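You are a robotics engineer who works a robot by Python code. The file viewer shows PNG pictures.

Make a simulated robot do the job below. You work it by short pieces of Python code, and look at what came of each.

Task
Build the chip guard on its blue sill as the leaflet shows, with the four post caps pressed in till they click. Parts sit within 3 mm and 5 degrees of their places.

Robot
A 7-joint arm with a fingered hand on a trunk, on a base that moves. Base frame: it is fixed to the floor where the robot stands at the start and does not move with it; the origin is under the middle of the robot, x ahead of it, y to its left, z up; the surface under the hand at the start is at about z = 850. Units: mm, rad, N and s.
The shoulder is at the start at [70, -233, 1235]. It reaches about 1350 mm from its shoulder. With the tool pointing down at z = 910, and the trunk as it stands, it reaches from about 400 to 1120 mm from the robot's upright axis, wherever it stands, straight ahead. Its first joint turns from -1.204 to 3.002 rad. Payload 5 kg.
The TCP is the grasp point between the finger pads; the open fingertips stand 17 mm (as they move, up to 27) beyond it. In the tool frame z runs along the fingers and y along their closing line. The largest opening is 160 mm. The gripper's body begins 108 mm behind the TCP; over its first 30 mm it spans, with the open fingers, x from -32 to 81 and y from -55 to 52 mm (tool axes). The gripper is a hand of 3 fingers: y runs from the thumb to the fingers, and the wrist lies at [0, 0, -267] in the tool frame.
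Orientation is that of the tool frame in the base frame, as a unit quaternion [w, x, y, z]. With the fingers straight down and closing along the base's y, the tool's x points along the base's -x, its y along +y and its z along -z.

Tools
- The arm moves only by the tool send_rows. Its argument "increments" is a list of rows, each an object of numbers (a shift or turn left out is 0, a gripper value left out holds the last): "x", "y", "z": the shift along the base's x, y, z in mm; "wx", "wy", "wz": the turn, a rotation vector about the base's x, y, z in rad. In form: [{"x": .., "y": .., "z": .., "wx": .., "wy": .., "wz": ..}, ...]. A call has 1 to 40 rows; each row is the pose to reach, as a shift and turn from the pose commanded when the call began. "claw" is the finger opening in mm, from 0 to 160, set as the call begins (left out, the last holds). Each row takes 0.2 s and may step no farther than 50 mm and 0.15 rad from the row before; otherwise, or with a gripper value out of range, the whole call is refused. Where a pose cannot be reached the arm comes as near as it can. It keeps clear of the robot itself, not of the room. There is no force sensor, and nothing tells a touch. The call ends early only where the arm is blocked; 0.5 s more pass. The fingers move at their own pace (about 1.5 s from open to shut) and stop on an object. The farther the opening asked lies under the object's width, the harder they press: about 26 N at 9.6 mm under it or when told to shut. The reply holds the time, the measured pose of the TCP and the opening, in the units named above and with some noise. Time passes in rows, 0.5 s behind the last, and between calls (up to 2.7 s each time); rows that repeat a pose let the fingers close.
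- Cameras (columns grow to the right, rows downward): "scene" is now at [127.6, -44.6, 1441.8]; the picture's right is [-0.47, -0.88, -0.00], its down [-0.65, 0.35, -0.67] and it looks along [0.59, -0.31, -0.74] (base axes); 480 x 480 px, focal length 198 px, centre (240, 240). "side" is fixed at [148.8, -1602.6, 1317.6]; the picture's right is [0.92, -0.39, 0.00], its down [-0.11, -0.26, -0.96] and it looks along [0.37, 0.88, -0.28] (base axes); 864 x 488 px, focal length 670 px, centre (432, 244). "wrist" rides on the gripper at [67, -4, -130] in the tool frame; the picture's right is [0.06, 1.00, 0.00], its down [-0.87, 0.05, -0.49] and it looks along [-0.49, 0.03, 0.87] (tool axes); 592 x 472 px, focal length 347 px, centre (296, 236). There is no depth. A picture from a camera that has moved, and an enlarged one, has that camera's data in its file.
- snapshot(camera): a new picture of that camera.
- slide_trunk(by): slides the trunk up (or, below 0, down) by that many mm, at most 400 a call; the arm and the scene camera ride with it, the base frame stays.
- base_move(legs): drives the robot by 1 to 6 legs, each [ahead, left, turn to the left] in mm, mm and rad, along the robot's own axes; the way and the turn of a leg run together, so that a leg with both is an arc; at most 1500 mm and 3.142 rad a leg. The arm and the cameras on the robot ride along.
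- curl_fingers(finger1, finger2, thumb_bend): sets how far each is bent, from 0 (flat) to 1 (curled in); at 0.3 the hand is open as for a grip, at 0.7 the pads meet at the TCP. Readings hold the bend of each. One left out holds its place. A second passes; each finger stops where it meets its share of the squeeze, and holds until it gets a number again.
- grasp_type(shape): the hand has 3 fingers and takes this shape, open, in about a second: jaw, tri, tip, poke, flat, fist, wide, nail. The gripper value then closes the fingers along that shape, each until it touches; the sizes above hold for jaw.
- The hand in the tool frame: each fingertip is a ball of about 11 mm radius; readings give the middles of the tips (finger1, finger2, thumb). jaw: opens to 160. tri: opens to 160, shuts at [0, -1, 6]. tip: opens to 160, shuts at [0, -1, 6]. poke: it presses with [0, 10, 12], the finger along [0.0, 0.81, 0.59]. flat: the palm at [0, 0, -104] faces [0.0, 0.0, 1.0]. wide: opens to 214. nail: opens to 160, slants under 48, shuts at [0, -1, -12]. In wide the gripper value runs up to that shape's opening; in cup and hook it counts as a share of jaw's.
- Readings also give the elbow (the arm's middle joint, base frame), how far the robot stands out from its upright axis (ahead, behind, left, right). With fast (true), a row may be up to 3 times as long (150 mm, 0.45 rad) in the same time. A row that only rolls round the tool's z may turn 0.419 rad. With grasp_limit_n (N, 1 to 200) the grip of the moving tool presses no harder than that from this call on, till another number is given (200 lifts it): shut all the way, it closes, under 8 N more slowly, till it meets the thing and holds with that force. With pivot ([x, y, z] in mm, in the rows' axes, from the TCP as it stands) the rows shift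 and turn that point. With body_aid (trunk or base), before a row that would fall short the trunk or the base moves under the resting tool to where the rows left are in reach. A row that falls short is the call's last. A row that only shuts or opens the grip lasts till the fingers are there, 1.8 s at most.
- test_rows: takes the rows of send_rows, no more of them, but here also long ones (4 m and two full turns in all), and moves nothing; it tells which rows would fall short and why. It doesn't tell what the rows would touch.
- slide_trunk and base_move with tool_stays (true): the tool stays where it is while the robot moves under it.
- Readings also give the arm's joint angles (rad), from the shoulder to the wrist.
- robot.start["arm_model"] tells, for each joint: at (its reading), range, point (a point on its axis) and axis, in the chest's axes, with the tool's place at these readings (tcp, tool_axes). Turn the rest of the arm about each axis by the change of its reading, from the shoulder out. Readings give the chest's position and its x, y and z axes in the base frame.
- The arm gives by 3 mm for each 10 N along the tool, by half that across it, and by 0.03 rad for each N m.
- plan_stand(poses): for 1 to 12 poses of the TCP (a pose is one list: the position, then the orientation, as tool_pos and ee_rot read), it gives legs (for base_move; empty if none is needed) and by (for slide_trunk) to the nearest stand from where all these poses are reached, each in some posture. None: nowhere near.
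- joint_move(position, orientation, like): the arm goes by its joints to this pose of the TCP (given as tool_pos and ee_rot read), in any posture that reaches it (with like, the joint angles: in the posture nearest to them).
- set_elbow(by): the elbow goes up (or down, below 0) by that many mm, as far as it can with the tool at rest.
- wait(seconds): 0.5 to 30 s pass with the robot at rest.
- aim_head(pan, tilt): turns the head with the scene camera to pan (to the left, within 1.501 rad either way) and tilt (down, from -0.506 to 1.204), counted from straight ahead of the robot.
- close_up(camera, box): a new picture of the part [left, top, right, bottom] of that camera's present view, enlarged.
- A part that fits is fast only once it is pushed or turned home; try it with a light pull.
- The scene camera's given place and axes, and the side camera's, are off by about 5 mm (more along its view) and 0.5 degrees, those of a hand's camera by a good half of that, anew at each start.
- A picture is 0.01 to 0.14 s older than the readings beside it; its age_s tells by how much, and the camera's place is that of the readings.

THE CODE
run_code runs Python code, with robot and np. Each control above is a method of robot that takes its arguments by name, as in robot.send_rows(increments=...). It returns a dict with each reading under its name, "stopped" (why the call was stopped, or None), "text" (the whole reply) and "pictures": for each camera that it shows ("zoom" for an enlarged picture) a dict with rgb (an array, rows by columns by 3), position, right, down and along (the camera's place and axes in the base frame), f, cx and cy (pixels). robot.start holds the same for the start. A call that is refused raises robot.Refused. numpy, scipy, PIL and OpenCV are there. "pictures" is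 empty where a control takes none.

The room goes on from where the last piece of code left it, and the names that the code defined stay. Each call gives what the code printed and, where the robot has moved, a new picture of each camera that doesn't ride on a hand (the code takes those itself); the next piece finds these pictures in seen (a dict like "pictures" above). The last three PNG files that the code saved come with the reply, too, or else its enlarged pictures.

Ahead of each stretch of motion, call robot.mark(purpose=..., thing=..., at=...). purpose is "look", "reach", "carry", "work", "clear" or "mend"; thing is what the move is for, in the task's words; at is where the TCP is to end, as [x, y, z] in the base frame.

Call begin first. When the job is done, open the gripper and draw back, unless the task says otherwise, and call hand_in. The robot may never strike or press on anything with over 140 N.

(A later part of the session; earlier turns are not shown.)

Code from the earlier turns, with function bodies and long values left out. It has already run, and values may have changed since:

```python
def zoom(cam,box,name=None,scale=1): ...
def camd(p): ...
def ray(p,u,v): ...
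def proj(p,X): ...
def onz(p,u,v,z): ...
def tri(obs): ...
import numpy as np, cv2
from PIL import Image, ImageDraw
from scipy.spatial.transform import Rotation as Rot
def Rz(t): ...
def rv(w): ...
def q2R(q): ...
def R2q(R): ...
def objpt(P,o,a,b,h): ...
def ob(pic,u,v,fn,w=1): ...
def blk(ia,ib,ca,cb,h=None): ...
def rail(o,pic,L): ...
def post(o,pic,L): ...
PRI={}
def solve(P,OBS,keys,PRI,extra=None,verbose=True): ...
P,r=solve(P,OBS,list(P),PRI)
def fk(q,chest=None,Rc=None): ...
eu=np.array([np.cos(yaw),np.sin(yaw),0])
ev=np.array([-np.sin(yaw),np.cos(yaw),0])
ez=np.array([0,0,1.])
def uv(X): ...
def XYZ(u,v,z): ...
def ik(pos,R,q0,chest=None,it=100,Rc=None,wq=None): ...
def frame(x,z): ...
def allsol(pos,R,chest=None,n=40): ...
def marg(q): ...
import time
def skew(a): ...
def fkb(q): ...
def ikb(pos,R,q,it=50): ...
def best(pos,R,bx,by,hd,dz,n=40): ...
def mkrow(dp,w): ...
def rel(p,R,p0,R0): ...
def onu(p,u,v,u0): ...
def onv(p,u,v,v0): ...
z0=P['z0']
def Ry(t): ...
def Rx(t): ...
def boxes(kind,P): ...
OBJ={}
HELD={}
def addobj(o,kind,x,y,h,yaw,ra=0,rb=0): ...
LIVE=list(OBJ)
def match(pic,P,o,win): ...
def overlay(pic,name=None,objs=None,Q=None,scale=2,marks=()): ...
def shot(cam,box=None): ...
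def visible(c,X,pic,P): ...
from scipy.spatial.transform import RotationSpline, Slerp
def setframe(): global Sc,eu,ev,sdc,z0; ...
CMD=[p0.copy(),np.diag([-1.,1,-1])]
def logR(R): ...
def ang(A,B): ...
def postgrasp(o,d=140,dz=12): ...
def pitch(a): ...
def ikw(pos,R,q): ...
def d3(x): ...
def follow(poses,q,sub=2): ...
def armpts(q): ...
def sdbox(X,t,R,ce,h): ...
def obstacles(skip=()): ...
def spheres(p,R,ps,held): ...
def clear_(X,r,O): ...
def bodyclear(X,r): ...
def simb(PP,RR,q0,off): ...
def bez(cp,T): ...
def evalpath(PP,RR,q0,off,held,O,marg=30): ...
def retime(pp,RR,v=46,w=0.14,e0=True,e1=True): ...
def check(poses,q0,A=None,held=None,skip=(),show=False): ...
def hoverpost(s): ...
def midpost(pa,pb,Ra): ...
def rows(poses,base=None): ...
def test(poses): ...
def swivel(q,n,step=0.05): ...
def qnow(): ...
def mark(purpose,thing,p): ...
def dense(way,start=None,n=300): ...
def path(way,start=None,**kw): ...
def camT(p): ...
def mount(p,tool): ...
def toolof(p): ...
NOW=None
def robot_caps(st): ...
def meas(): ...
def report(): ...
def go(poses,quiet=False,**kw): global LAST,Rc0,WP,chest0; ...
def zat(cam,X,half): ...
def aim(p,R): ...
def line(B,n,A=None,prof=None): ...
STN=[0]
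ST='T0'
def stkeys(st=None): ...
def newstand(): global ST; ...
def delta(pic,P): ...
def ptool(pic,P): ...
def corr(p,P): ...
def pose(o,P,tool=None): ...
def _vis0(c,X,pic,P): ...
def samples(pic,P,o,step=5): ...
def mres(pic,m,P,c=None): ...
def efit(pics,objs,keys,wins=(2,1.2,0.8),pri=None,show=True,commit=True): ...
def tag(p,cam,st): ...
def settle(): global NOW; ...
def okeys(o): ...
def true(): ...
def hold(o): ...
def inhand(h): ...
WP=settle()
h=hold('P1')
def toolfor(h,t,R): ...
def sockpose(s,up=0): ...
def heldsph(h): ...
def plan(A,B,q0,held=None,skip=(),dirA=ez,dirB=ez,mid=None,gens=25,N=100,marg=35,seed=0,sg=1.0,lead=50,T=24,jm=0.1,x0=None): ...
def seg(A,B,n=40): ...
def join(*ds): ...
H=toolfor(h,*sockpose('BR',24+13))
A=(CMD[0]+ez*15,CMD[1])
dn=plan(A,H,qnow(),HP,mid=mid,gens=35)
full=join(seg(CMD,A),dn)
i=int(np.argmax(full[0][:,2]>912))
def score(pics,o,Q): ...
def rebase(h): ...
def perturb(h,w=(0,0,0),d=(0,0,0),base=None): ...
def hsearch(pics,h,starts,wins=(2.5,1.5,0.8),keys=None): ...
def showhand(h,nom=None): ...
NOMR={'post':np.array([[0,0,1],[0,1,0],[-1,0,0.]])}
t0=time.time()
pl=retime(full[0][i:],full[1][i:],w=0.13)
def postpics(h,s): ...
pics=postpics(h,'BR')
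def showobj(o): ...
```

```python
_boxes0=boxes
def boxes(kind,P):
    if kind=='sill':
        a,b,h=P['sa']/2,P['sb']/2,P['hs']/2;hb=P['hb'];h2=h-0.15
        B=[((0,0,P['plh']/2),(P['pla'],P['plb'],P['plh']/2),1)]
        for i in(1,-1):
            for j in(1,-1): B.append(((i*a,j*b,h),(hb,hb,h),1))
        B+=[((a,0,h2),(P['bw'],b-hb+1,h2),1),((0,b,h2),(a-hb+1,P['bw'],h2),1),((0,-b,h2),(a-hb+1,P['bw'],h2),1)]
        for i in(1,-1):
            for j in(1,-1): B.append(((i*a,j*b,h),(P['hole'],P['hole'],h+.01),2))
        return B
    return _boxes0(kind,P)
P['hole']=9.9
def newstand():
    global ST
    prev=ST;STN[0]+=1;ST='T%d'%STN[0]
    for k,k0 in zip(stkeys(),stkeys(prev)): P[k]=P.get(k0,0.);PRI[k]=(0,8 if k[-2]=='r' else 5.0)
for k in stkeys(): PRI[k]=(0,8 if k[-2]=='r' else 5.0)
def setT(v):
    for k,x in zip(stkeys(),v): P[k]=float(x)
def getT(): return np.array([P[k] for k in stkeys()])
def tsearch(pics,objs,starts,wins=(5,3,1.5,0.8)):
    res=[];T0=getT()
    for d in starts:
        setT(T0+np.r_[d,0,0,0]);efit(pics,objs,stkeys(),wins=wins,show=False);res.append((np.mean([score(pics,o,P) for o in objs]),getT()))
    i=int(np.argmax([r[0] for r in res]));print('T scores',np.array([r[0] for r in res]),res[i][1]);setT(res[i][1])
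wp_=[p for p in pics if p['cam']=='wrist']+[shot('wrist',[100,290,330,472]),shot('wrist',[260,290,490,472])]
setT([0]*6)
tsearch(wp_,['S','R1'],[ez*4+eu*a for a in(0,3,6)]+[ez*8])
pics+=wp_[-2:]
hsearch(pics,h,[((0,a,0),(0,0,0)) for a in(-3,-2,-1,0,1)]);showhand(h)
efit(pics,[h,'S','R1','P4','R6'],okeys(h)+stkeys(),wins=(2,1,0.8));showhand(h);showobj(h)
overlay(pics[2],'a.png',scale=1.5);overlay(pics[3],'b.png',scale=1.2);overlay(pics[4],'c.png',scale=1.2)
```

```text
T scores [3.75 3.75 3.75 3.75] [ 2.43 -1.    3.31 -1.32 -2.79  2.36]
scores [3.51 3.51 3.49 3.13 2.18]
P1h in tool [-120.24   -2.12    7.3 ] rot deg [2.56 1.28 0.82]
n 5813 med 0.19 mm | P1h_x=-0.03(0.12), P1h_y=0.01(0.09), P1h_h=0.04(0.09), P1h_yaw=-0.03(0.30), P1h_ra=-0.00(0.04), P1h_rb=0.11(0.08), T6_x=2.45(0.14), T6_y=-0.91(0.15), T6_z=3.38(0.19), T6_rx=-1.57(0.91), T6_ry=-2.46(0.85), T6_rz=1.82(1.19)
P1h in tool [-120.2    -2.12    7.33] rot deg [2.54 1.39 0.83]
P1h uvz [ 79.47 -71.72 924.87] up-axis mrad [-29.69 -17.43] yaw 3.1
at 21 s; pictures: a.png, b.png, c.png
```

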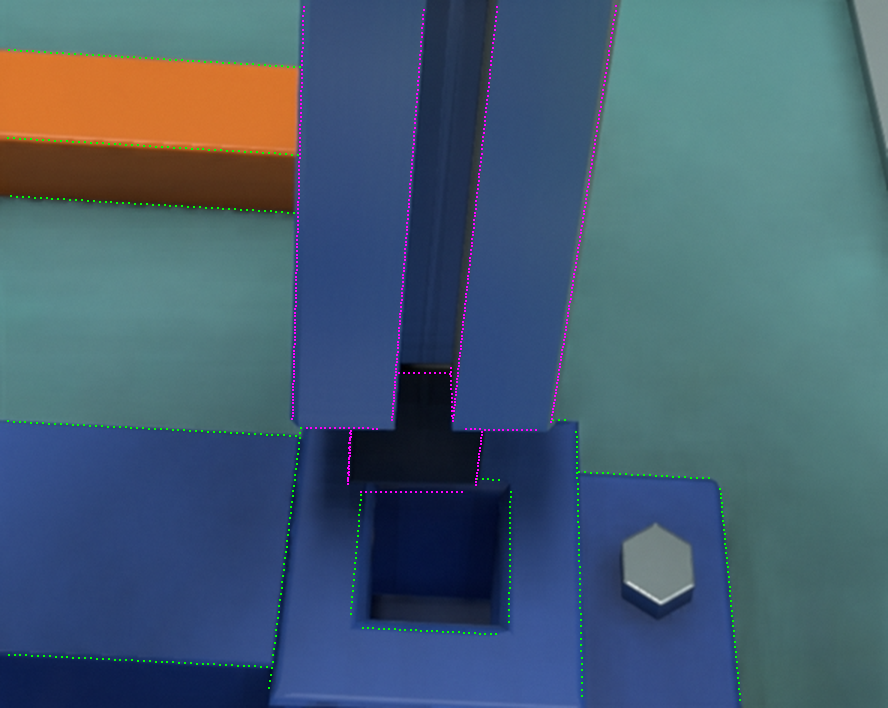

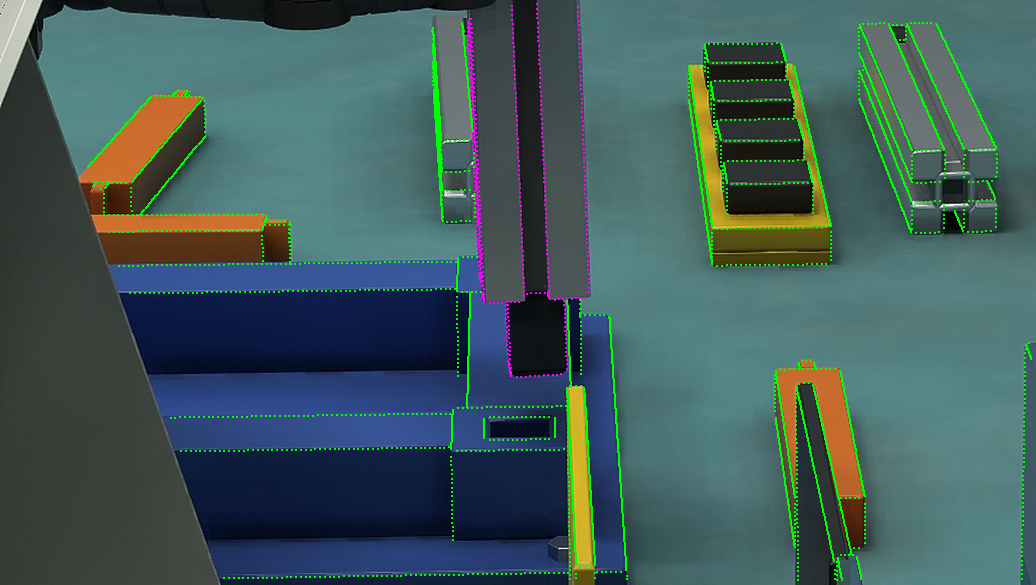

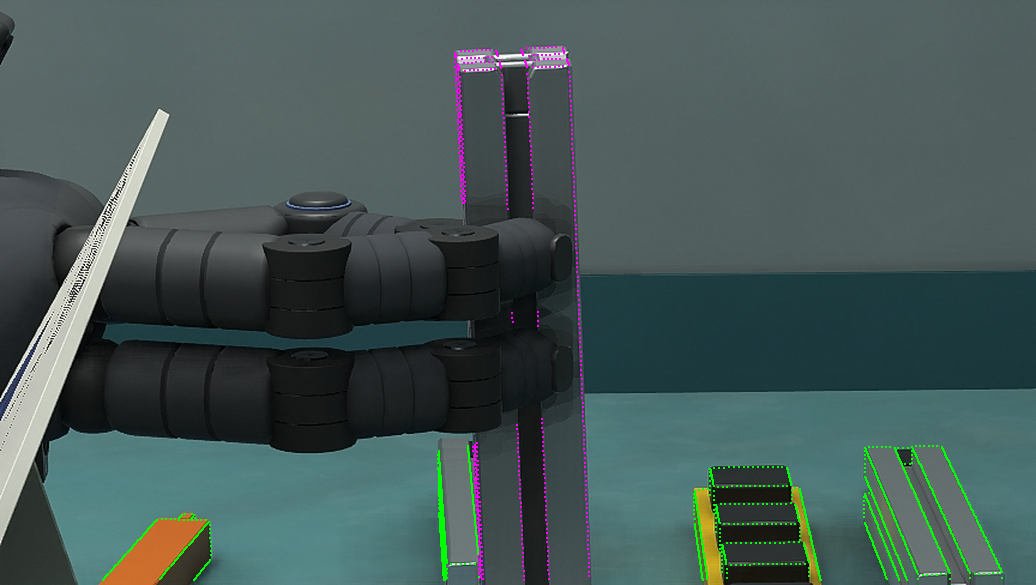

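```python
zoom('scene',[362,185,422,245],'c.png',2)
socks={'BL':(P['sa']/2,P['sb']/2),'BR':(P['sa']/2,-P['sb']/2),'FL':(-P['sa']/2,P['sb']/2),'FR':(-P['sa']/2,-P['sb']/2)}
def aimT(p,R):
    tp,tR=true();return CMD[0]+(p-tp),R@tR.T@CMD[1]
def aimobj(h,t,R): return aimT(*toolfor(h,t,R))
B=aimobj(h,*sockpose('BR',24+3))
mark('carry','post',B[0])
go(line(B,3))
def remeasure(s,full=False):
    global pics
    pics=postpics(h,s)+[shot('wrist',[100,290,330,472]),shot('wrist',[260,290,490,472])]
    efit([p for p in pics if p['cam']=='wrist'],['S','R1'],stkeys(),wins=(3,1.5,0.8),show=False)
    efit(pics,[h,'S','R1','P4','R6'],okeys(h)+stkeys(),wins=(2,1,0.8),show=False);showhand(h);showobj(h);print('T',getT(),'score',score(pics,h,P))
remeasure('BR')
overlay(pics[2],'a.png',scale=1.3);overlay(pics[3],'b.png',scale=1.2)
```

```text
t 22.1 | tcp uvz [  67.57  -75.7  1028.12] now-cmd [-1.63 -0.07  0.99] mrad [0.48 1.06 1.3 ] | grip 25.7 [[15.4, 22.7, 6.3], [-15.0, 23.4, 6.2], [-0.1, -23.3, 3.8]] | q [-0.2   0.78 -0.86  2.18  1.41 -0.3   1.74] elbow [-385. -462. 1109.]
P1h in tool [-120.23   -1.9     7.81] rot deg [1.88 1.35 0.82]
P1h uvz [ 75.37 -76.05 908.93] up-axis mrad [0.25 1.72] yaw -1.06
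T [ 2.67 -0.96  1.21 -5.35 -4.05 -0.47] score 3.2675000903323506
at 22 s; pictures: scene, side, c.png, a.png, b.png
```

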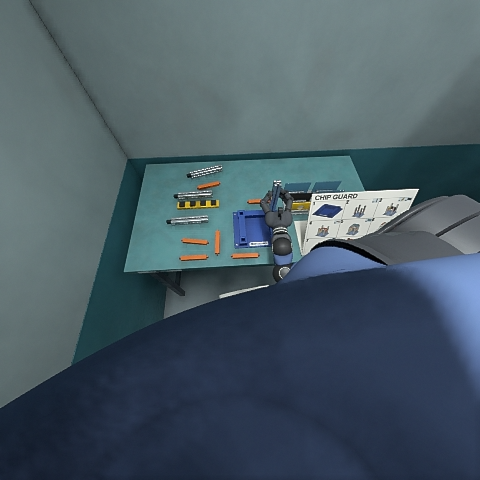

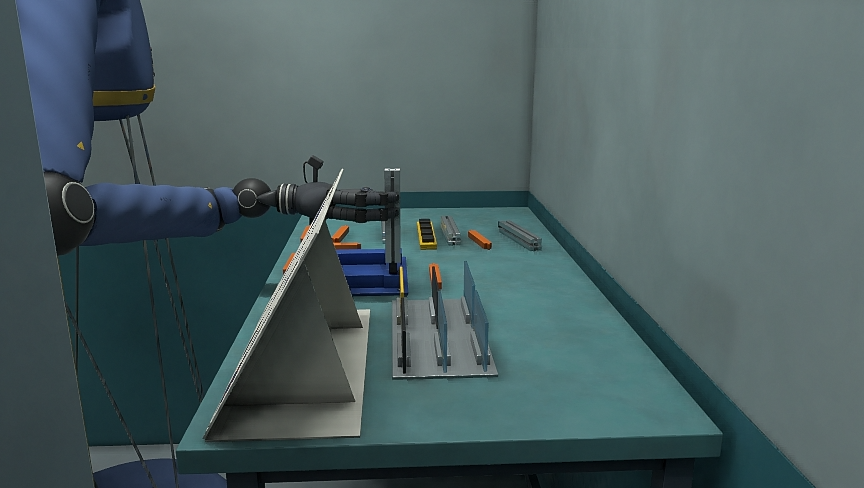

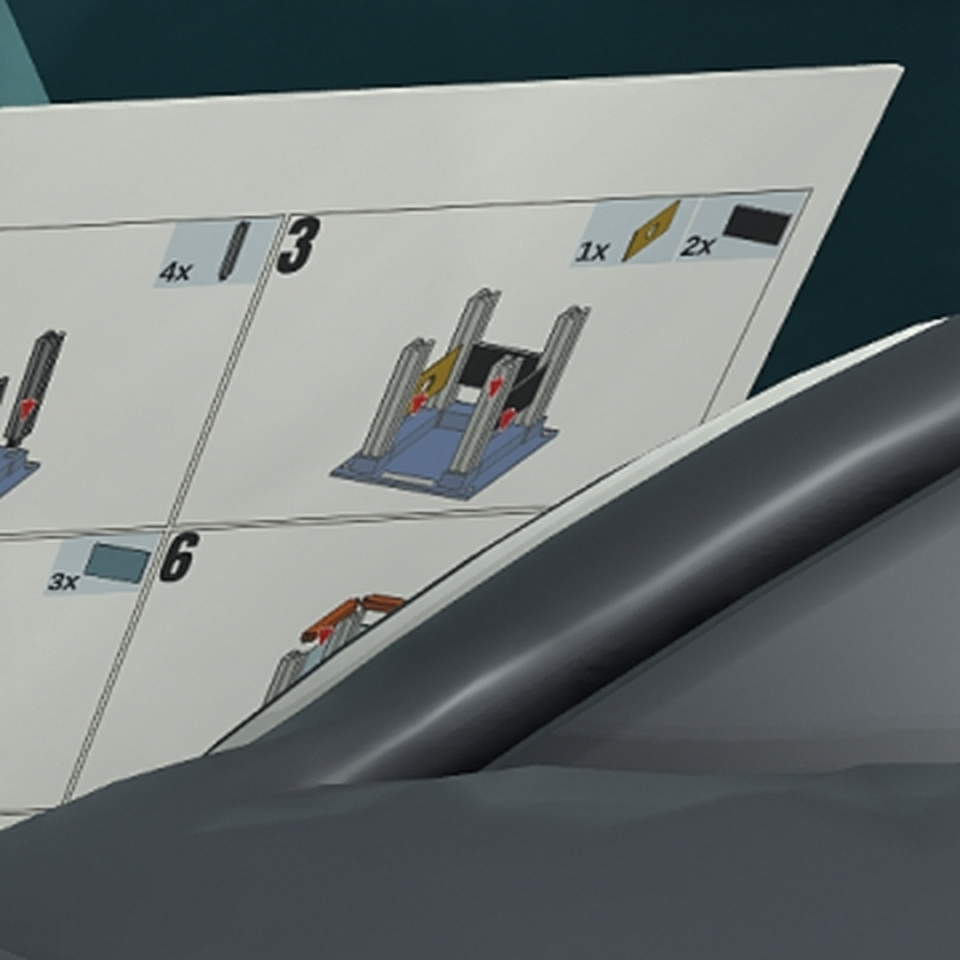

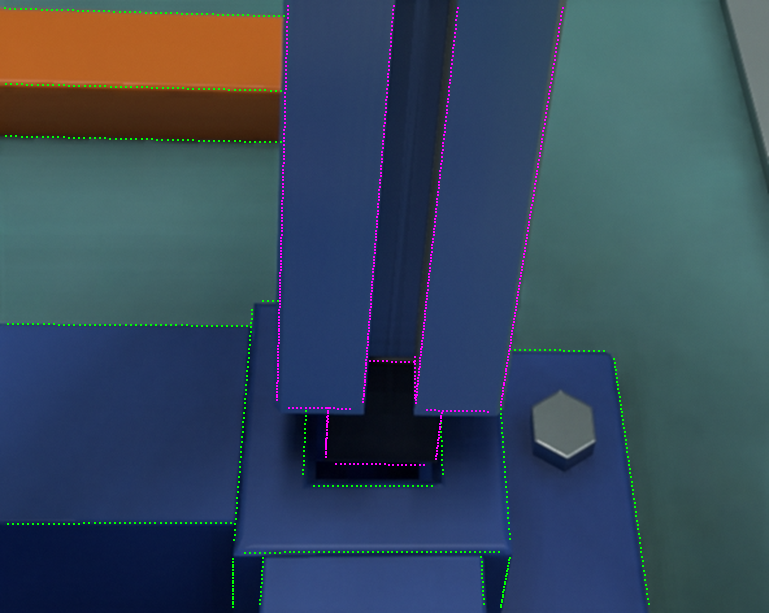

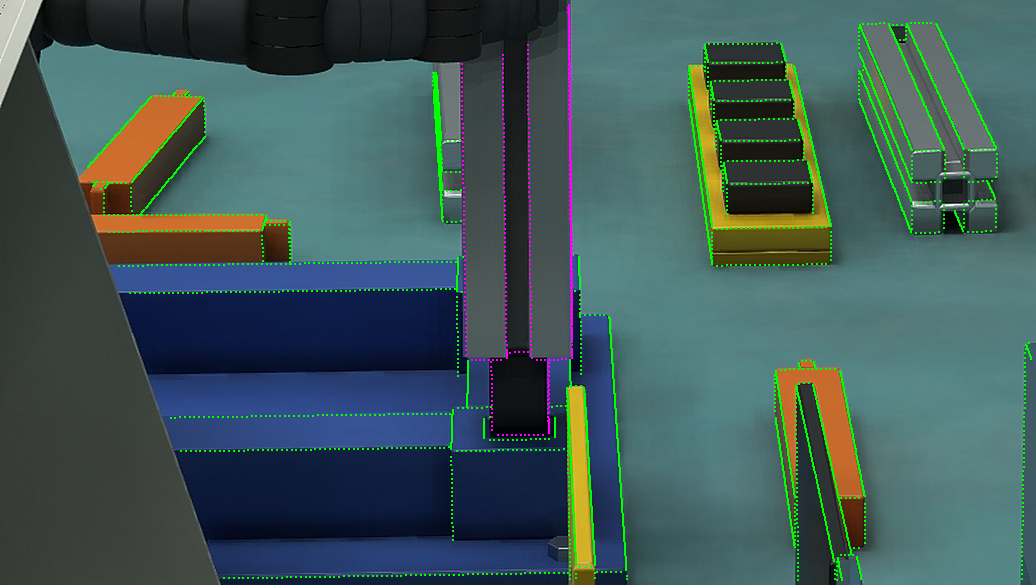

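```python
def descend(B,zs):
    """first row aligns at the present height minus a little, then straight down to B; zs = shares of the way"""
    dz=B[0][2]-CMD[0][2];return [(np.r_[B[0][:2],CMD[0][2]+dz*s],B[1]) for s in zs]
B=aimobj(h,*sockpose('BR',-2))
mark('work','post',B[0])
go(descend(B,[0.02,0.1,0.25,0.45,0.7,0.9,1.0]))
remeasure('BR');print('sill top',z0+P['hs'])
overlay(pics[2],'a.png',scale=1.3);overlay(pics[3],'b.png',scale=1.2)
```

```text
t 23.7 | tcp uvz [  67.93  -73.55 1001.55] now-cmd [-0.79  1.33  1.58] mrad [-3.65  1.98  1.17] | grip 25.7 [[15.4, 22.7, 6.3], [-15.0, 23.4, 6.2], [-0.1, -23.3, 3.8]] | q [-0.33  0.69 -0.68  2.13  1.23 -0.24  1.78] elbow [-452. -446. 1091.]
P1h in tool [-120.15   -1.81    6.87] rot deg [3.44 1.3  0.57]
P1h uvz [ 74.36 -74.58 883.13] up-axis mrad [1.6 5.2] yaw 1.61
T [ 2.02 -1.58  1.87 -2.56 -5.57  0.5 ] score 3.3954439260178115
sill top 883.7673406895378
at 24 s; pictures: scene, side, a.png, b.png
```

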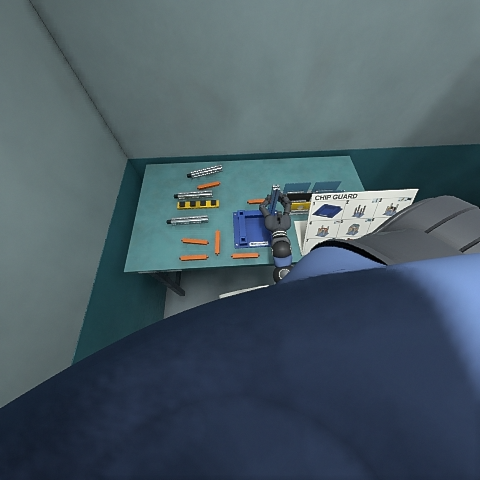

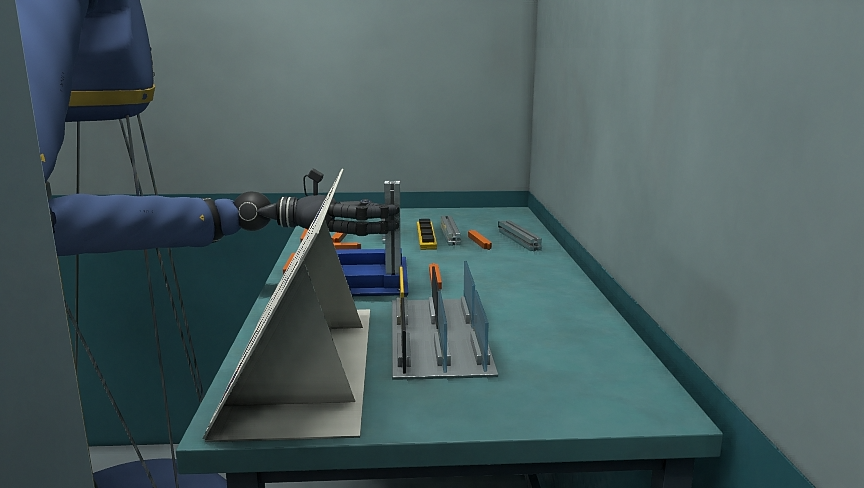

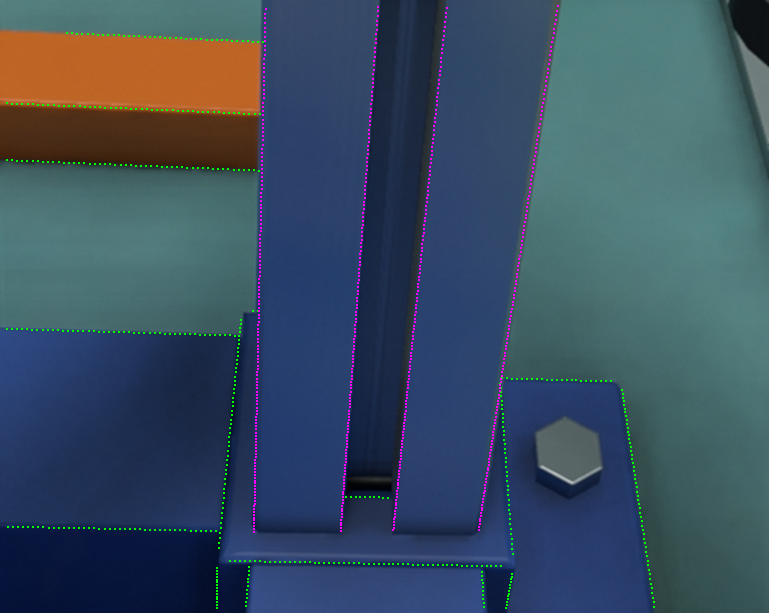

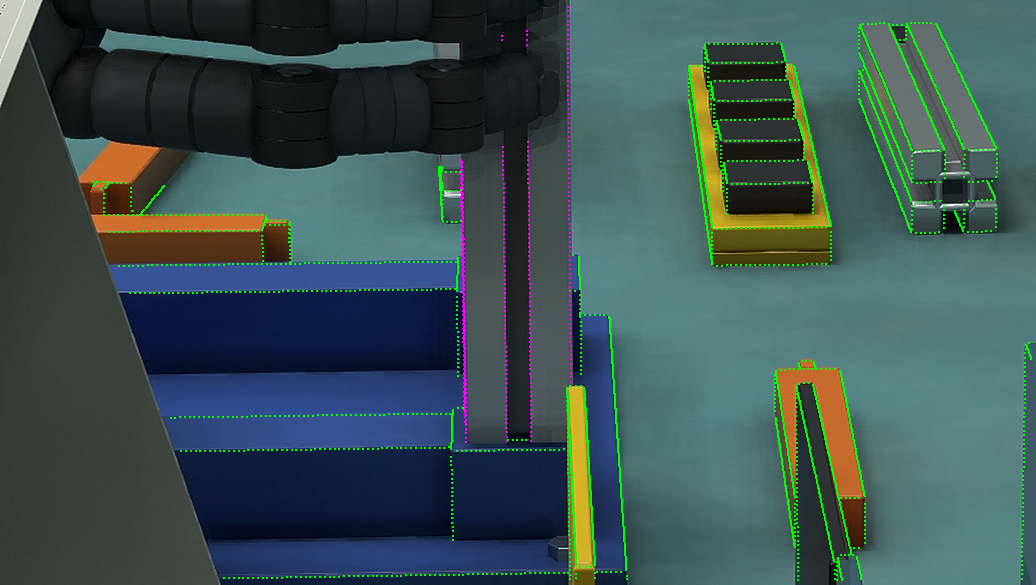

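```python
def release(h,name):
    t,R=pose(h,P,true());e=Rot.from_matrix(R).as_euler('ZYX',degrees=True)
    addobj(name,OBJ[h],t[0],t[1],t[2]-P['z0'],e[0],e[2],e[1]);LIVE[LIVE.index(h)]=name
release(h,'BR')
DG=90
pg,Rg=postgrasp('P2',DG,5.5)
A=(CMD[0]-eu*30,CMD[1]);Bh=(pg+ez*38,Rg)
dn=plan(A,Bh,qnow(),None,dirA=-eu*0.7+ez*0.7,gens=25,lead=40)
pl=retime(*join(seg(CMD,A),dn));qg=check(pl,qnow(),show=True);print(test(pl))
```

```text
rows 23 ikerr 51.2 jmargin [0.77 0.5  1.58 0.23 0.06 0.   0.  ] arm clr 67 hand 4 body 16 held  qend [ 0.42  0.15 -0.79  1.67  1.2  -2.01  3.  ]
0 tcp [  53.  -75. 1000.] z [ 1.   -0.03 -0.03] x [0.03 0.01 1.  ] w [-310.  -65.  995.] el [-463. -451. 1091.] clr 136.0 4.0
3 tcp [ -10.    5. 1019.] z [ 1.    0.   -0.09] x [ 0.09 -0.19  0.98] w [-374.    6. 1039.] el [-507. -398. 1055.] clr 211.0 49.0
6 tcp [-21. 121. 995.] z [ 0.94  0.12 -0.3 ] x [ 0.33 -0.47  0.82] w [-371.   86. 1068.] el [-507. -313. 1009.] clr 231.0 67.0
9 tcp [-12. 211. 967.] z [ 0.82  0.24 -0.52] x [ 0.53 -0.65  0.54] w [-327.  142. 1089.] el [-477. -241.  982.] clr 219.0 52.0
12 tcp [  6. 280. 942.] z [ 0.63  0.31 -0.71] x [ 0.6  -0.77  0.2 ] w [-258.  194. 1108.] el [-442. -162.  966.] clr 186.0 40.0
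15 tcp [ 27. 326. 924.] z [ 0.41  0.29 -0.87] x [ 0.48 -0.87 -0.06] w [-172.  270. 1127.] el [-302. -109.  984.] clr 106.0 27.0
18 tcp [ 48. 344. 916.] z [ 0.17  0.16 -0.97] x [ 0.23 -0.97 -0.12] w [ -81.  309. 1129.] el [-167.  -99. 1043.] clr 67.0 18.0
21 tcp [ 59. 340. 913.] z [ 0.01  0.01 -1.  ] x [ 0.05 -1.   -0.01] w [ -32.  319. 1114.] el [-200.  -62. 1025.] clr 103.0 14.0
would fall short: row 20, 21, 22, 23 (row 20: joint 6, 7 at its end (1 is at the shoulder); short by 3.0 mm and 0.07 rad; another posture of the arm reaches the last pose; with body_aid the robot looks for a place from which the rows are in reach)
at 24 s; pictures: scene, side
```

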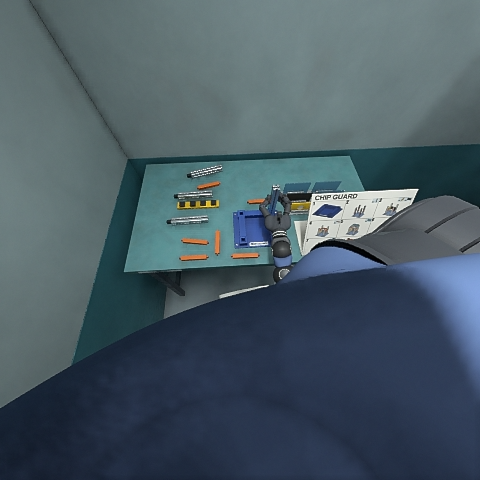

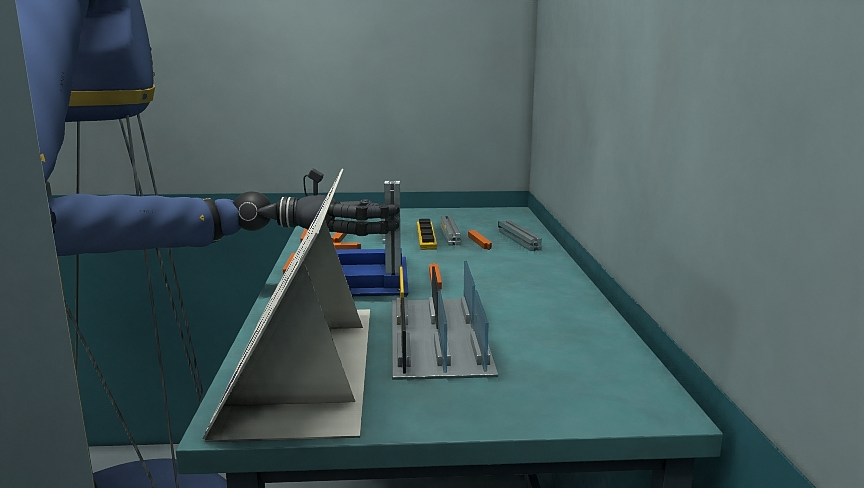

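```python
def jmid(A,B,q0,qb,up=100,pull=0.5):
    qa,_=ikw(*A,q0);qb,e=ikw(*B,qb);out=[]
    for s in(1/3,2/3):
        p,R=fk(qa+(qb-qa)*s)[:2];pl_=A[0]+(B[0]-A[0])*s
        R0=Slerp([0,1],Rot.from_matrix([A[1],B[1]]))(s).as_matrix()
        out.append((p*(1-pull)+pl_*pull+ez*up,R))
    return out
mid=jmid(A,Bh,qnow(),[1.2,0.4,-1.7,1.7,-1.2,-0.3,0.0])
dn=plan(A,Bh,qnow(),None,dirA=-eu*0.7+ez*0.7,gens=30,lead=40,mid=mid,sg=0.8)
pl=retime(*join(seg(CMD,A),dn));qg=check(pl,qnow(),show=True);print(test(pl))
```

```text
rows 35 ikerr 0.0 jmargin [0.76 0.77 0.94 0.26 0.06 1.69 1.23] arm clr 59 hand 4 body 52 held  qend [ 1.24  0.37 -1.63  1.63 -1.41 -0.32 -0.02]
0 tcp [  53.  -75. 1000.] z [ 1.   -0.03 -0.03] x [0.03 0.01 1.  ] w [-311.  -65.  995.] el [-464. -451. 1091.] clr 137.0 4.0
3 tcp [ -11.    5. 1037.] z [0.99 0.11 0.02] x [-0.04  0.14  0.99] w [-373.  -32. 1026.] el [-484. -439. 1082.] clr 202.0 45.0
6 tcp [ -27.  123. 1040.] z [0.92 0.39 0.07] x [-0.23  0.37  0.9 ] w [-362.  -17. 1016.] el [-434. -432. 1077.] clr 186.0 96.0
9 tcp [ -33.  199. 1042.] z [0.76 0.65 0.05] x [-0.48  0.5   0.72] w [-310.  -34. 1022.] el [-360. -449. 1101.] clr 157.0 96.0
12 tcp [ -35.  245. 1046.] z [ 0.55  0.83 -0.04] x [-0.72  0.5   0.49] w [-233.  -57. 1054.] el [-281. -469. 1147.] clr 132.0 110.0
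15 tcp [ -35.  271. 1050.] z [ 0.32  0.93 -0.19] x [-0.91  0.36  0.23] w [-145.  -67. 1109.] el [-208. -478. 1202.] clr 84.0 119.0
18 tcp [ -31.  282. 1050.] z [ 0.1   0.92 -0.37] x [-0.99  0.11 -0.01] w [ -61.  -53. 1179.] el [-143. -465. 1247.] clr 59.0 118.0
21 tcp [ -24.  287. 1044.] z [-0.07  0.82 -0.57] x [-0.96 -0.21 -0.19] w [   8.   -9. 1248.] el [ -80. -425. 1277.] clr 86.0 125.0
24 tcp [ -12.  290. 1031.] z [-0.17  0.64 -0.75] x [-0.8  -0.53 -0.27] w [  55.   60. 1303.] el [ -17. -360. 1304.] clr 118.0 110.0
27 tcp [   6.  297. 1007.] z [-0.18  0.41 -0.89] x [-0.54 -0.8  -0.26] w [  80.  150. 1331.] el [  36. -273. 1330.] clr 149.0 88.0
30 tcp [ 32. 312. 966.] z [-0.11  0.17 -0.98] x [-0.22 -0.97 -0.14] w [  86.  254. 1321.] el [  70. -170. 1350.] clr 178.0 55.0
33 tcp [ 58. 336. 917.] z [-0.01  0.01 -1.  ] x [ 0.02 -1.   -0.01] w [  84.  335. 1278.] el [  76.  -85. 1350.] clr 202.0 17.0
every row is in reach
at 24 s; pictures: scene, side
```

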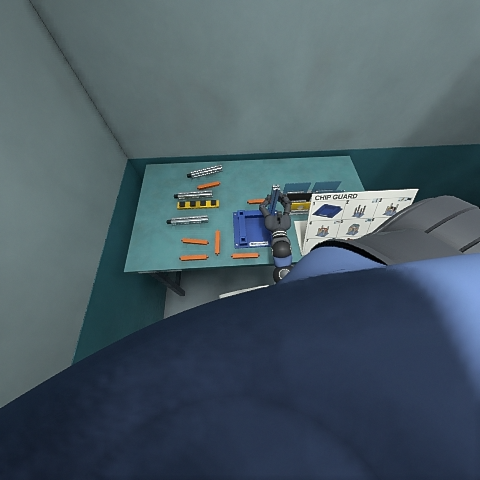

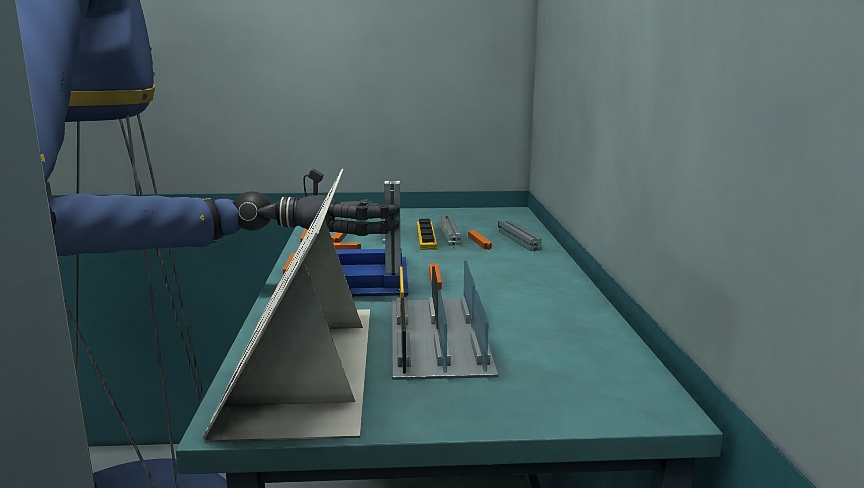

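```python
mark('clear','post',CMD[0])
go([tuple(CMD)],claw=46,quiet=True)
mark('reach','post',pg)
go(pl)
def statics(X,n=5,ex=()):
    L=[o for o in LIVE if OBJ[o] not in('leaf','rack') and o not in HELD and o not in ex]
    return sorted(L,key=lambda o:np.linalg.norm(pose(o,P)[0]-X))[:n]
def wq(): return [WP,shot('wrist',[0,0,296,236]),shot('wrist',[296,0,592,236]),shot('wrist',[148,20,444,256]),shot('wrist',[148,220,444,456])]
pics=wq();setT([0]*6)
tsearch(pics,['P2','R4','S','R3'],[np.zeros(3),eu*2,-eu*2,ev*2,-ev*2])
overlay(WP,'a.png',scale=1.5)
```

```text
t 32.3 | tcp uvz [ 58.33 337.93 908.56] now-cmd [-1.81 -0.56 -0.79] mrad [-2.15  3.58  0.17] | grip 47.1 [[15.3, 32.8, 5.8], [-15.3, 34.1, 5.5], [0.6, -34.7, 4.4]] | q [ 1.38  0.35 -1.84  1.67 -1.26 -0.21  0.04] elbow [  96.  -62. 1411.]
T scores [2.2  2.22 2.27 2.19 2.2 ] [  0.53  -2.06   1.06   1.43 -10.26  -3.55]
at 32 s; pictures: scene, side, a.png
```

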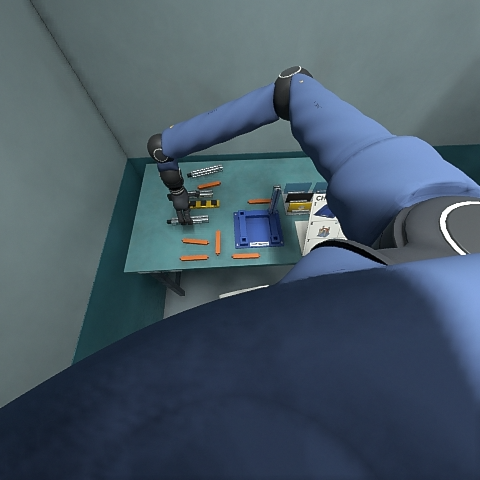

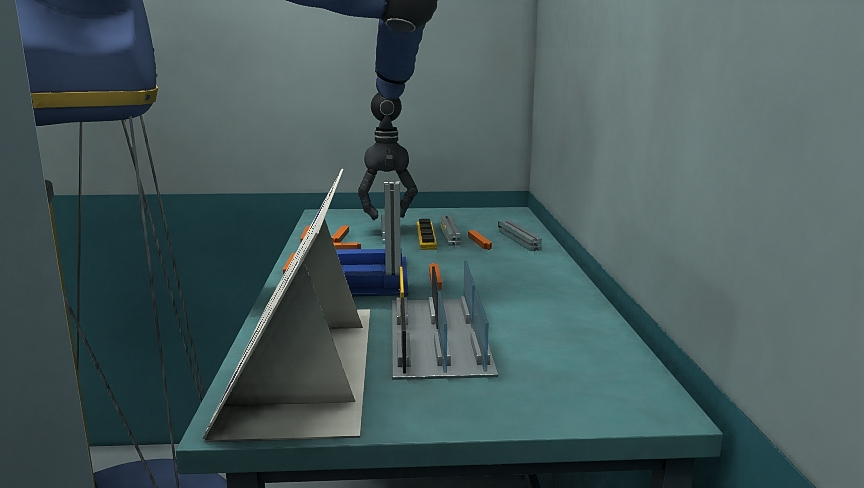

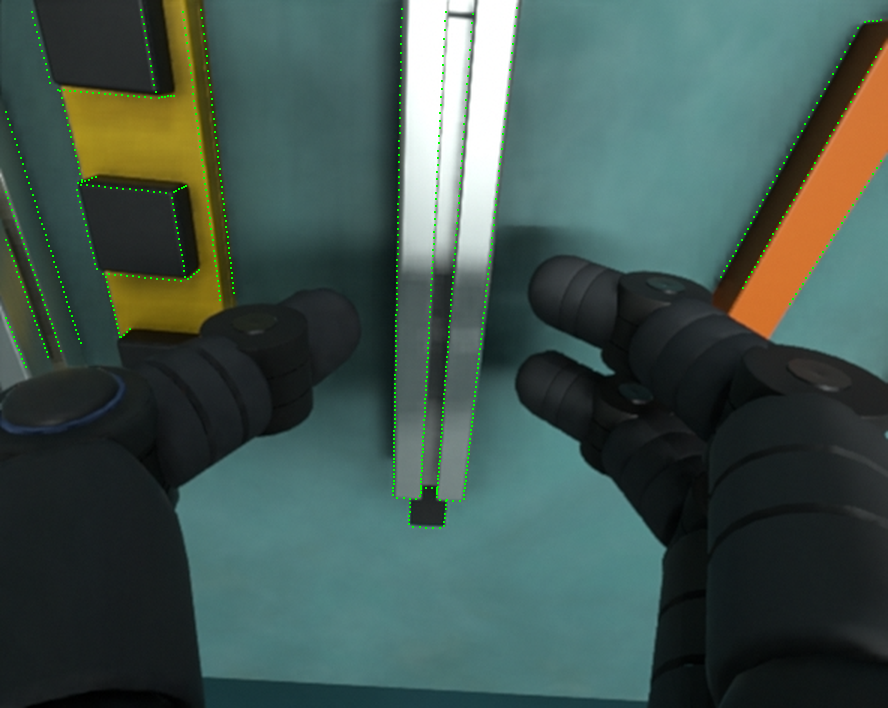

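```python
def vis_objs(pics,ex=()):
    L=[]
    for o in LIVE:
        if OBJ[o] in('leaf','rack') or o in HELD or o in ex: continue
        s=samples(pics[0],P,o)
        if s is not None and len(s['px'])>15 and np.median(s['mmpp'])<1.6: L.append(o)
    return L
def locate(pics,ex=(),wins=(3,1.5,0.8)):
    wp_=[p for p in pics if p['cam']=='wrist'];L=vis_objs(wp_,ex)
    Q,M=efit(wp_,L,stkeys(),wins=wins,show=False);print('T',getT(),L,'scores',np.array([score(wp_,o,P) for o in L]));return L
locate(pics)
B=aimT(pg,Rg)
mark('reach','post',pg)
go(line(B,4))
pics=wq();locate(pics);print('err',d3(true()[0]-pg),d3(logR(true()[1]@Rg.T))*1e3)
```

```text
T [ 0.88 -1.48  1.39 -2.39 -9.94 -0.37] ['R4', 'P2', 'P3', 'C2', 'C3', 'Y'] scores [5.24 3.52 2.58 4.72 3.65 3.89]
t 33.3 | tcp uvz [ 58.43 341.09 869.83] now-cmd [-2.21  0.95 -0.92] mrad [-2.35 -1.52 -1.42] | grip 47.1 [[15.3, 32.8, 5.8], [-15.3, 34.1, 5.5], [0.6, -34.7, 4.4]] | q [ 1.34  0.34 -1.86  1.61 -1.21 -0.24  0.01] elbow [  87.  -55. 1386.]
T [  0.52  -2.6    0.52   0.83 -12.21  -2.03] ['R4', 'P2', 'C2', 'C3', 'Y'] scores [4.86 3.8  4.94 3.21 3.62]
err [-0.35  0.33 -1.01] [ 3.61 -6.16 -3.25]
at 33 s; pictures: scene, side, 164_zoom.png, 165_zoom.png, 166_zoom.png
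```

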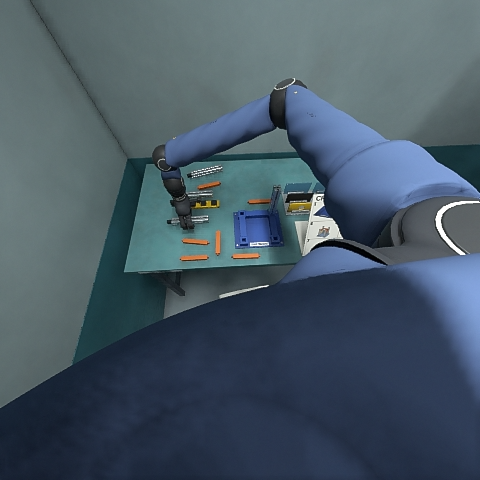

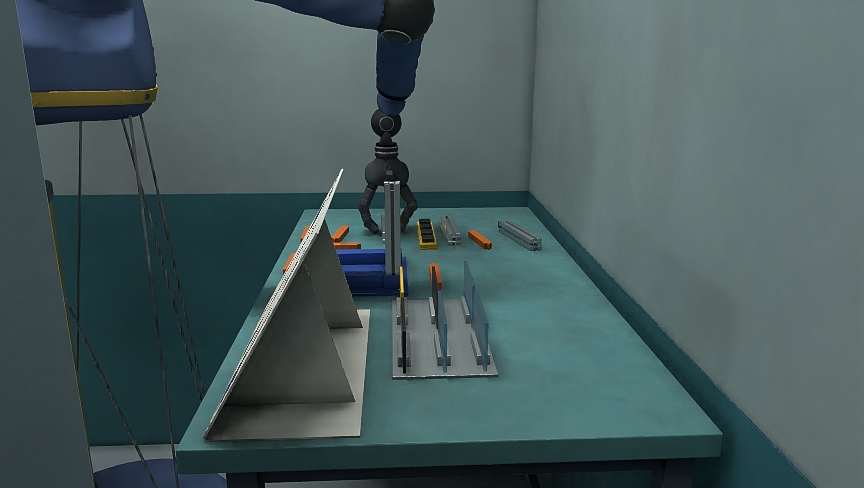

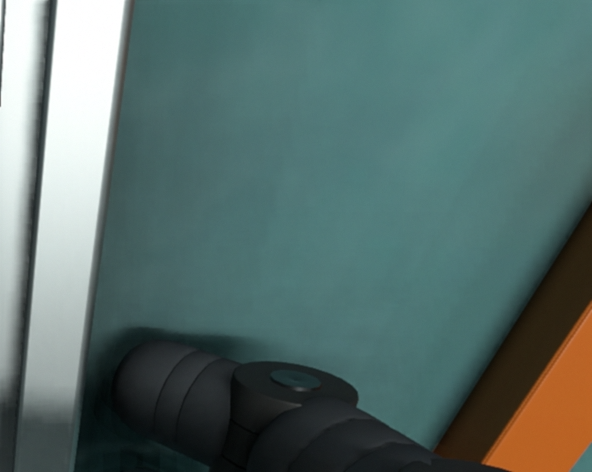

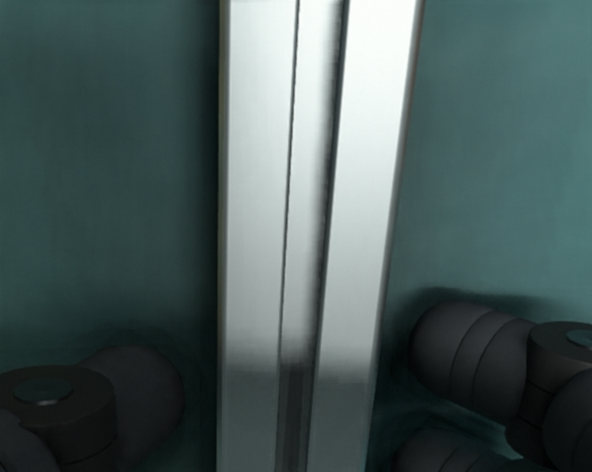

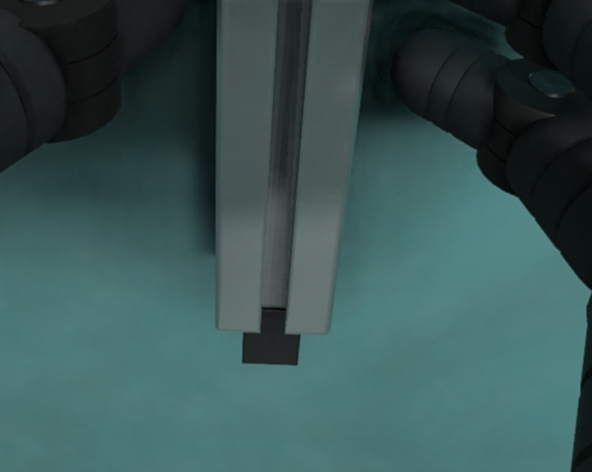

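```python
go([tuple(CMD)],claw=0)
h=hold('P2');WP['objs']=list(LIVE)
pics=wq();efit(pics,[h,'R4','Y','C2','C3'],okeys(h)+stkeys(),show=False);showhand(h)
overlay(WP,'a.png',scale=1)
def carryplan(h,s,q0,seed=0,gens=30,up=60,pull=0.4):
    t,R=inhand(h);HELD[h]=(np.array([t[0],-0.8,6.0]),rv(np.radians([2.4,0.3,0.5]))@NOMR['post'])
    for k in okeys(h): P[k]=0.
    HP=heldsph(h);H=toolfor(h,*sockpose(s,24+9));H=(H[0]-np.array([2.2,-1.2,2.0])-np.array([-1.2,1,1]),H[1])
    A=(CMD[0]+ez*15,CMD[1]);qb={'BL':[-0.25,0.5,-0.75,2.1,1.2,-0.2,1.55],'FR':[-0.6,0.65,-0.7,2.25,1.25,0,1.72],'FL':[-0.47,0.36,-0.78,2.2,1.18,0.05,1.46]}[s]
    dn=plan(A,H,q0,HP,mid=jmid(A,H,q0,qb,up,pull),gens=gens,sg=0.8,seed=seed)
    pl=retime(*join(seg(CMD,A),dn));check(pl,q0,held=HP,show=True);print(test(pl[:40]));return pl,H
pl,H=carryplan(h,'BL',qnow())
```

```text
t 35.0 | tcp uvz [ 58.34 340.83 869.76] now-cmd [-2.29  0.68 -0.99] mrad [-1.94 -1.08 -0.97] | grip 26.0 [[15.1, 21.2, 6.3], [-14.1, 22.3, 6.6], [-0.6, -24.2, 3.9]] | q [ 1.34  0.34 -1.86  1.61 -1.21 -0.24  0.01] elbow [  87.  -55. 1386.]
P2h in tool [-88.44  -0.59   3.74] rot deg [ 2.12  0.8  -0.18]
rows 34 ikerr 0.0 jmargin [1.07 0.75 0.71 0.29 0.06 1.74 1.41] arm clr 59 hand 8 body 81 held [ 11.  32.  50.  63.  72.  83.  94. 102. 111. 122. 133. 144. 154. 158. 160. 159. 158. 155. 152. 146. 141. 135. 122. 107.  92.  77.  64.  51.  39.  29.  20.
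  13.   8.   5.] qend [-0.08  0.51 -0.95  2.05  1.41 -0.22  1.59]
0 tcp [ 61. 340. 887.] z [-0.01  0.   -1.  ] x [ 0.03 -1.   -0.  ] w [  79.  341. 1249.] el [  94.  -58. 1397.] clr 248.0 8.0
3 tcp [ 47. 322. 946.] z [-0.19  0.13 -0.97] x [-0.27 -0.96 -0.08] w [ 114.  274. 1300.] el [  93. -139. 1402.] clr 239.0 61.0
6 tcp [ 32. 313. 986.] z [-0.3   0.35 -0.89] x [-0.59 -0.8  -0.11] w [ 129.  188. 1312.] el [  72. -228. 1381.] clr 206.0 93.0
9 tcp [  17.  308. 1017.] z [-0.29  0.58 -0.76] x [-0.84 -0.53 -0.08] w [ 110.  101. 1299.] el [  31. -314. 1352.] clr 166.0 118.0
12 tcp [   5.  304. 1041.] z [-0.16  0.78 -0.61] x [-0.98 -0.2   0.  ] w [  60.   24. 1265.] el [ -25. -389. 1322.] clr 121.0 135.0
15 tcp [  -2.  296. 1056.] z [ 0.05  0.9  -0.44] x [-0.98  0.12  0.13] w [ -15.  -31. 1210.] el [ -86. -443. 1292.] clr 71.0 120.0
18 tcp [  -2.  280. 1061.] z [ 0.32  0.91 -0.26] x [-0.87  0.39  0.31] w [-105.  -56. 1140.] el [-146. -466. 1248.] clr 67.0 131.0
21 tcp [   4.  254. 1057.] z [ 0.57  0.81 -0.09] x [-0.67  0.53  0.51] w [-197.  -46. 1073.] el [-207. -457. 1182.] clr 106.0 128.0
24 tcp [  16.  218. 1048.] z [0.79 0.61 0.03] x [-0.44  0.53  0.72] w [-268.   -6. 1024.] el [-274. -423. 1112.] clr 138.0 103.0
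27 tcp [  33.  172. 1035.] z [0.93 0.35 0.07] x [-0.22  0.39  0.89] w [-306.   45.  998.] el [-334. -376. 1058.] clr 135.0 83.0
30 tcp [  56.  109. 1016.] z [1.   0.07 0.04] x [-0.05  0.14  0.99] w [-306.   85.  990.] el [-377. -333. 1026.] clr 129.0 69.0
33 tcp [  68.   75. 1002.] z [ 1.   -0.04 -0.01] x [0.01 0.01 1.  ] w [-294.   90.  987.] el [-388. -324. 1020.] clr 119.0 61.0
every row is in reach
at 35 s; pictures: scene, side, a.png
```

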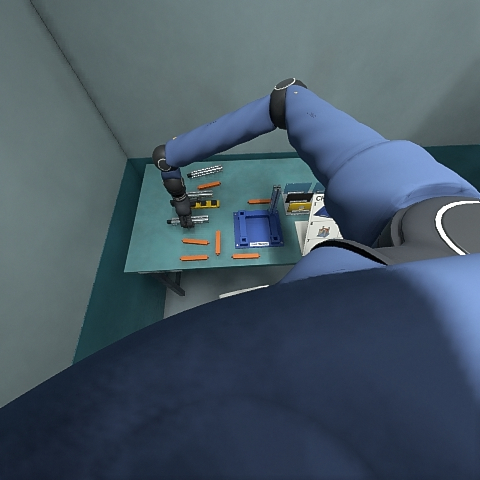

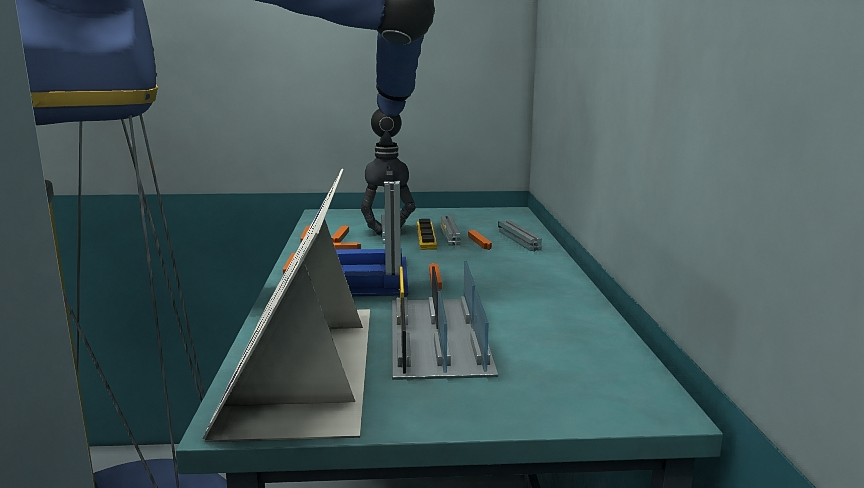

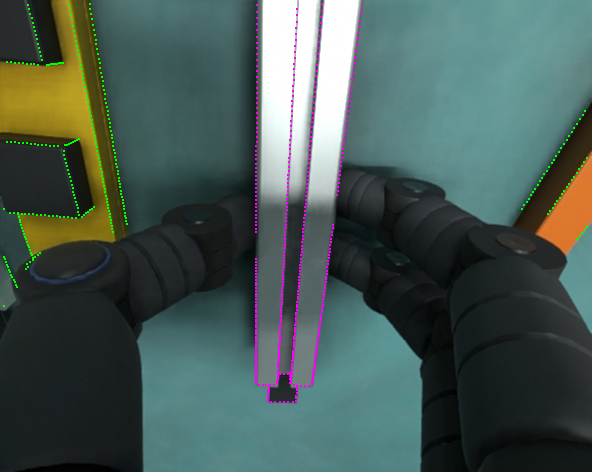

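```python
mark('carry','post',H[0])
go(pl)
def postpics(h,s):
    X=sockpose(s)[0]
    L=[WP,shot('wrist',[148,20,444,256]),zat('wrist',X+ez*20,70),zat('side',X+ez*(40 if s[0]=='B' else 110),41),zat('side',X+ez*160,41),zat('scene',X+ez*150,40)]
    return L+[shot('wrist',[100,290,330,472]),shot('wrist',[260,290,490,472])]
def firstmeasure(s,T0=(2.3,-1.2,2,-3,-4,0)):
    global pics
    pics=postpics(h,s);wp_=[p for p in pics if p['cam']=='wrist'];setT(T0)
    tsearch(wp_,['S'],[np.zeros(3),eu*3,-eu*3,ev*2,-ev*2])
    hsearch(pics,h,[((0,a,0),(0,0,0)) for a in(-2,-1,0,1,2)])
    efit(pics,[h]+vis_objs(wp_),okeys(h)+stkeys(),wins=(2,1,0.8),show=False);showhand(h);showobj(h);print('T',getT(),'score',score(pics,h,P))
def remeasure(s):
    global pics
    pics=postpics(h,s);wp_=[p for p in pics if p['cam']=='wrist'];L=vis_objs(wp_)
    efit(wp_,['S'],stkeys(),wins=(3,1.5,0.8),show=False)
    efit(pics,[h]+L,okeys(h)+stkeys(),wins=(2,1,0.8),show=False);showhand(h);showobj(h);print('T',getT(),'score',score(pics,h,P))
def sheet(L,name='a.png',H=520):
    ims=[overlay(p,scale=H/p['rgb'].shape[0]) for p in L];im=Image.new('RGB',(sum(i.width for i in ims),H));x=0
    for i in ims: im.paste(i,(x,0));x+=i.width
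    im.save(name)
firstmeasure('BL');sheet([pics[2],pics[3]])
```

```text
t 42.4 | tcp uvz [  66.46   75.59 1001.5 ] now-cmd [-1.92  0.52 -0.74] mrad [-2.74 -1.11  1.95] | grip 24.7 [[15.8, 20.7, 6.2], [-15.0, 20.7, 6.1], [-0.6, -24.2, 3.9]] | q [-0.19  0.41 -0.76  2.05  1.22 -0.16  1.55] elbow [-461. -300. 1003.]
T scores [3.46 3.46 3.47 3.47 3.47] [ 2.79 -2.12  3.03  0.85 -9.92  4.98]
scores [3.64 3.42 3.2  3.19 3.19]
P2h in tool [-89.35  -1.3    2.09] rot deg [ 3.29 -1.21  0.11]
P2h uvz [ 72.13  75.2  915.75] up-axis mrad [19.27  9.18] yaw 0.98
T [ 2.96 -1.69  3.61 -2.04 -5.82 -0.07] score 3.710030305472561
at 42 s; pictures: scene, side, a.png
```

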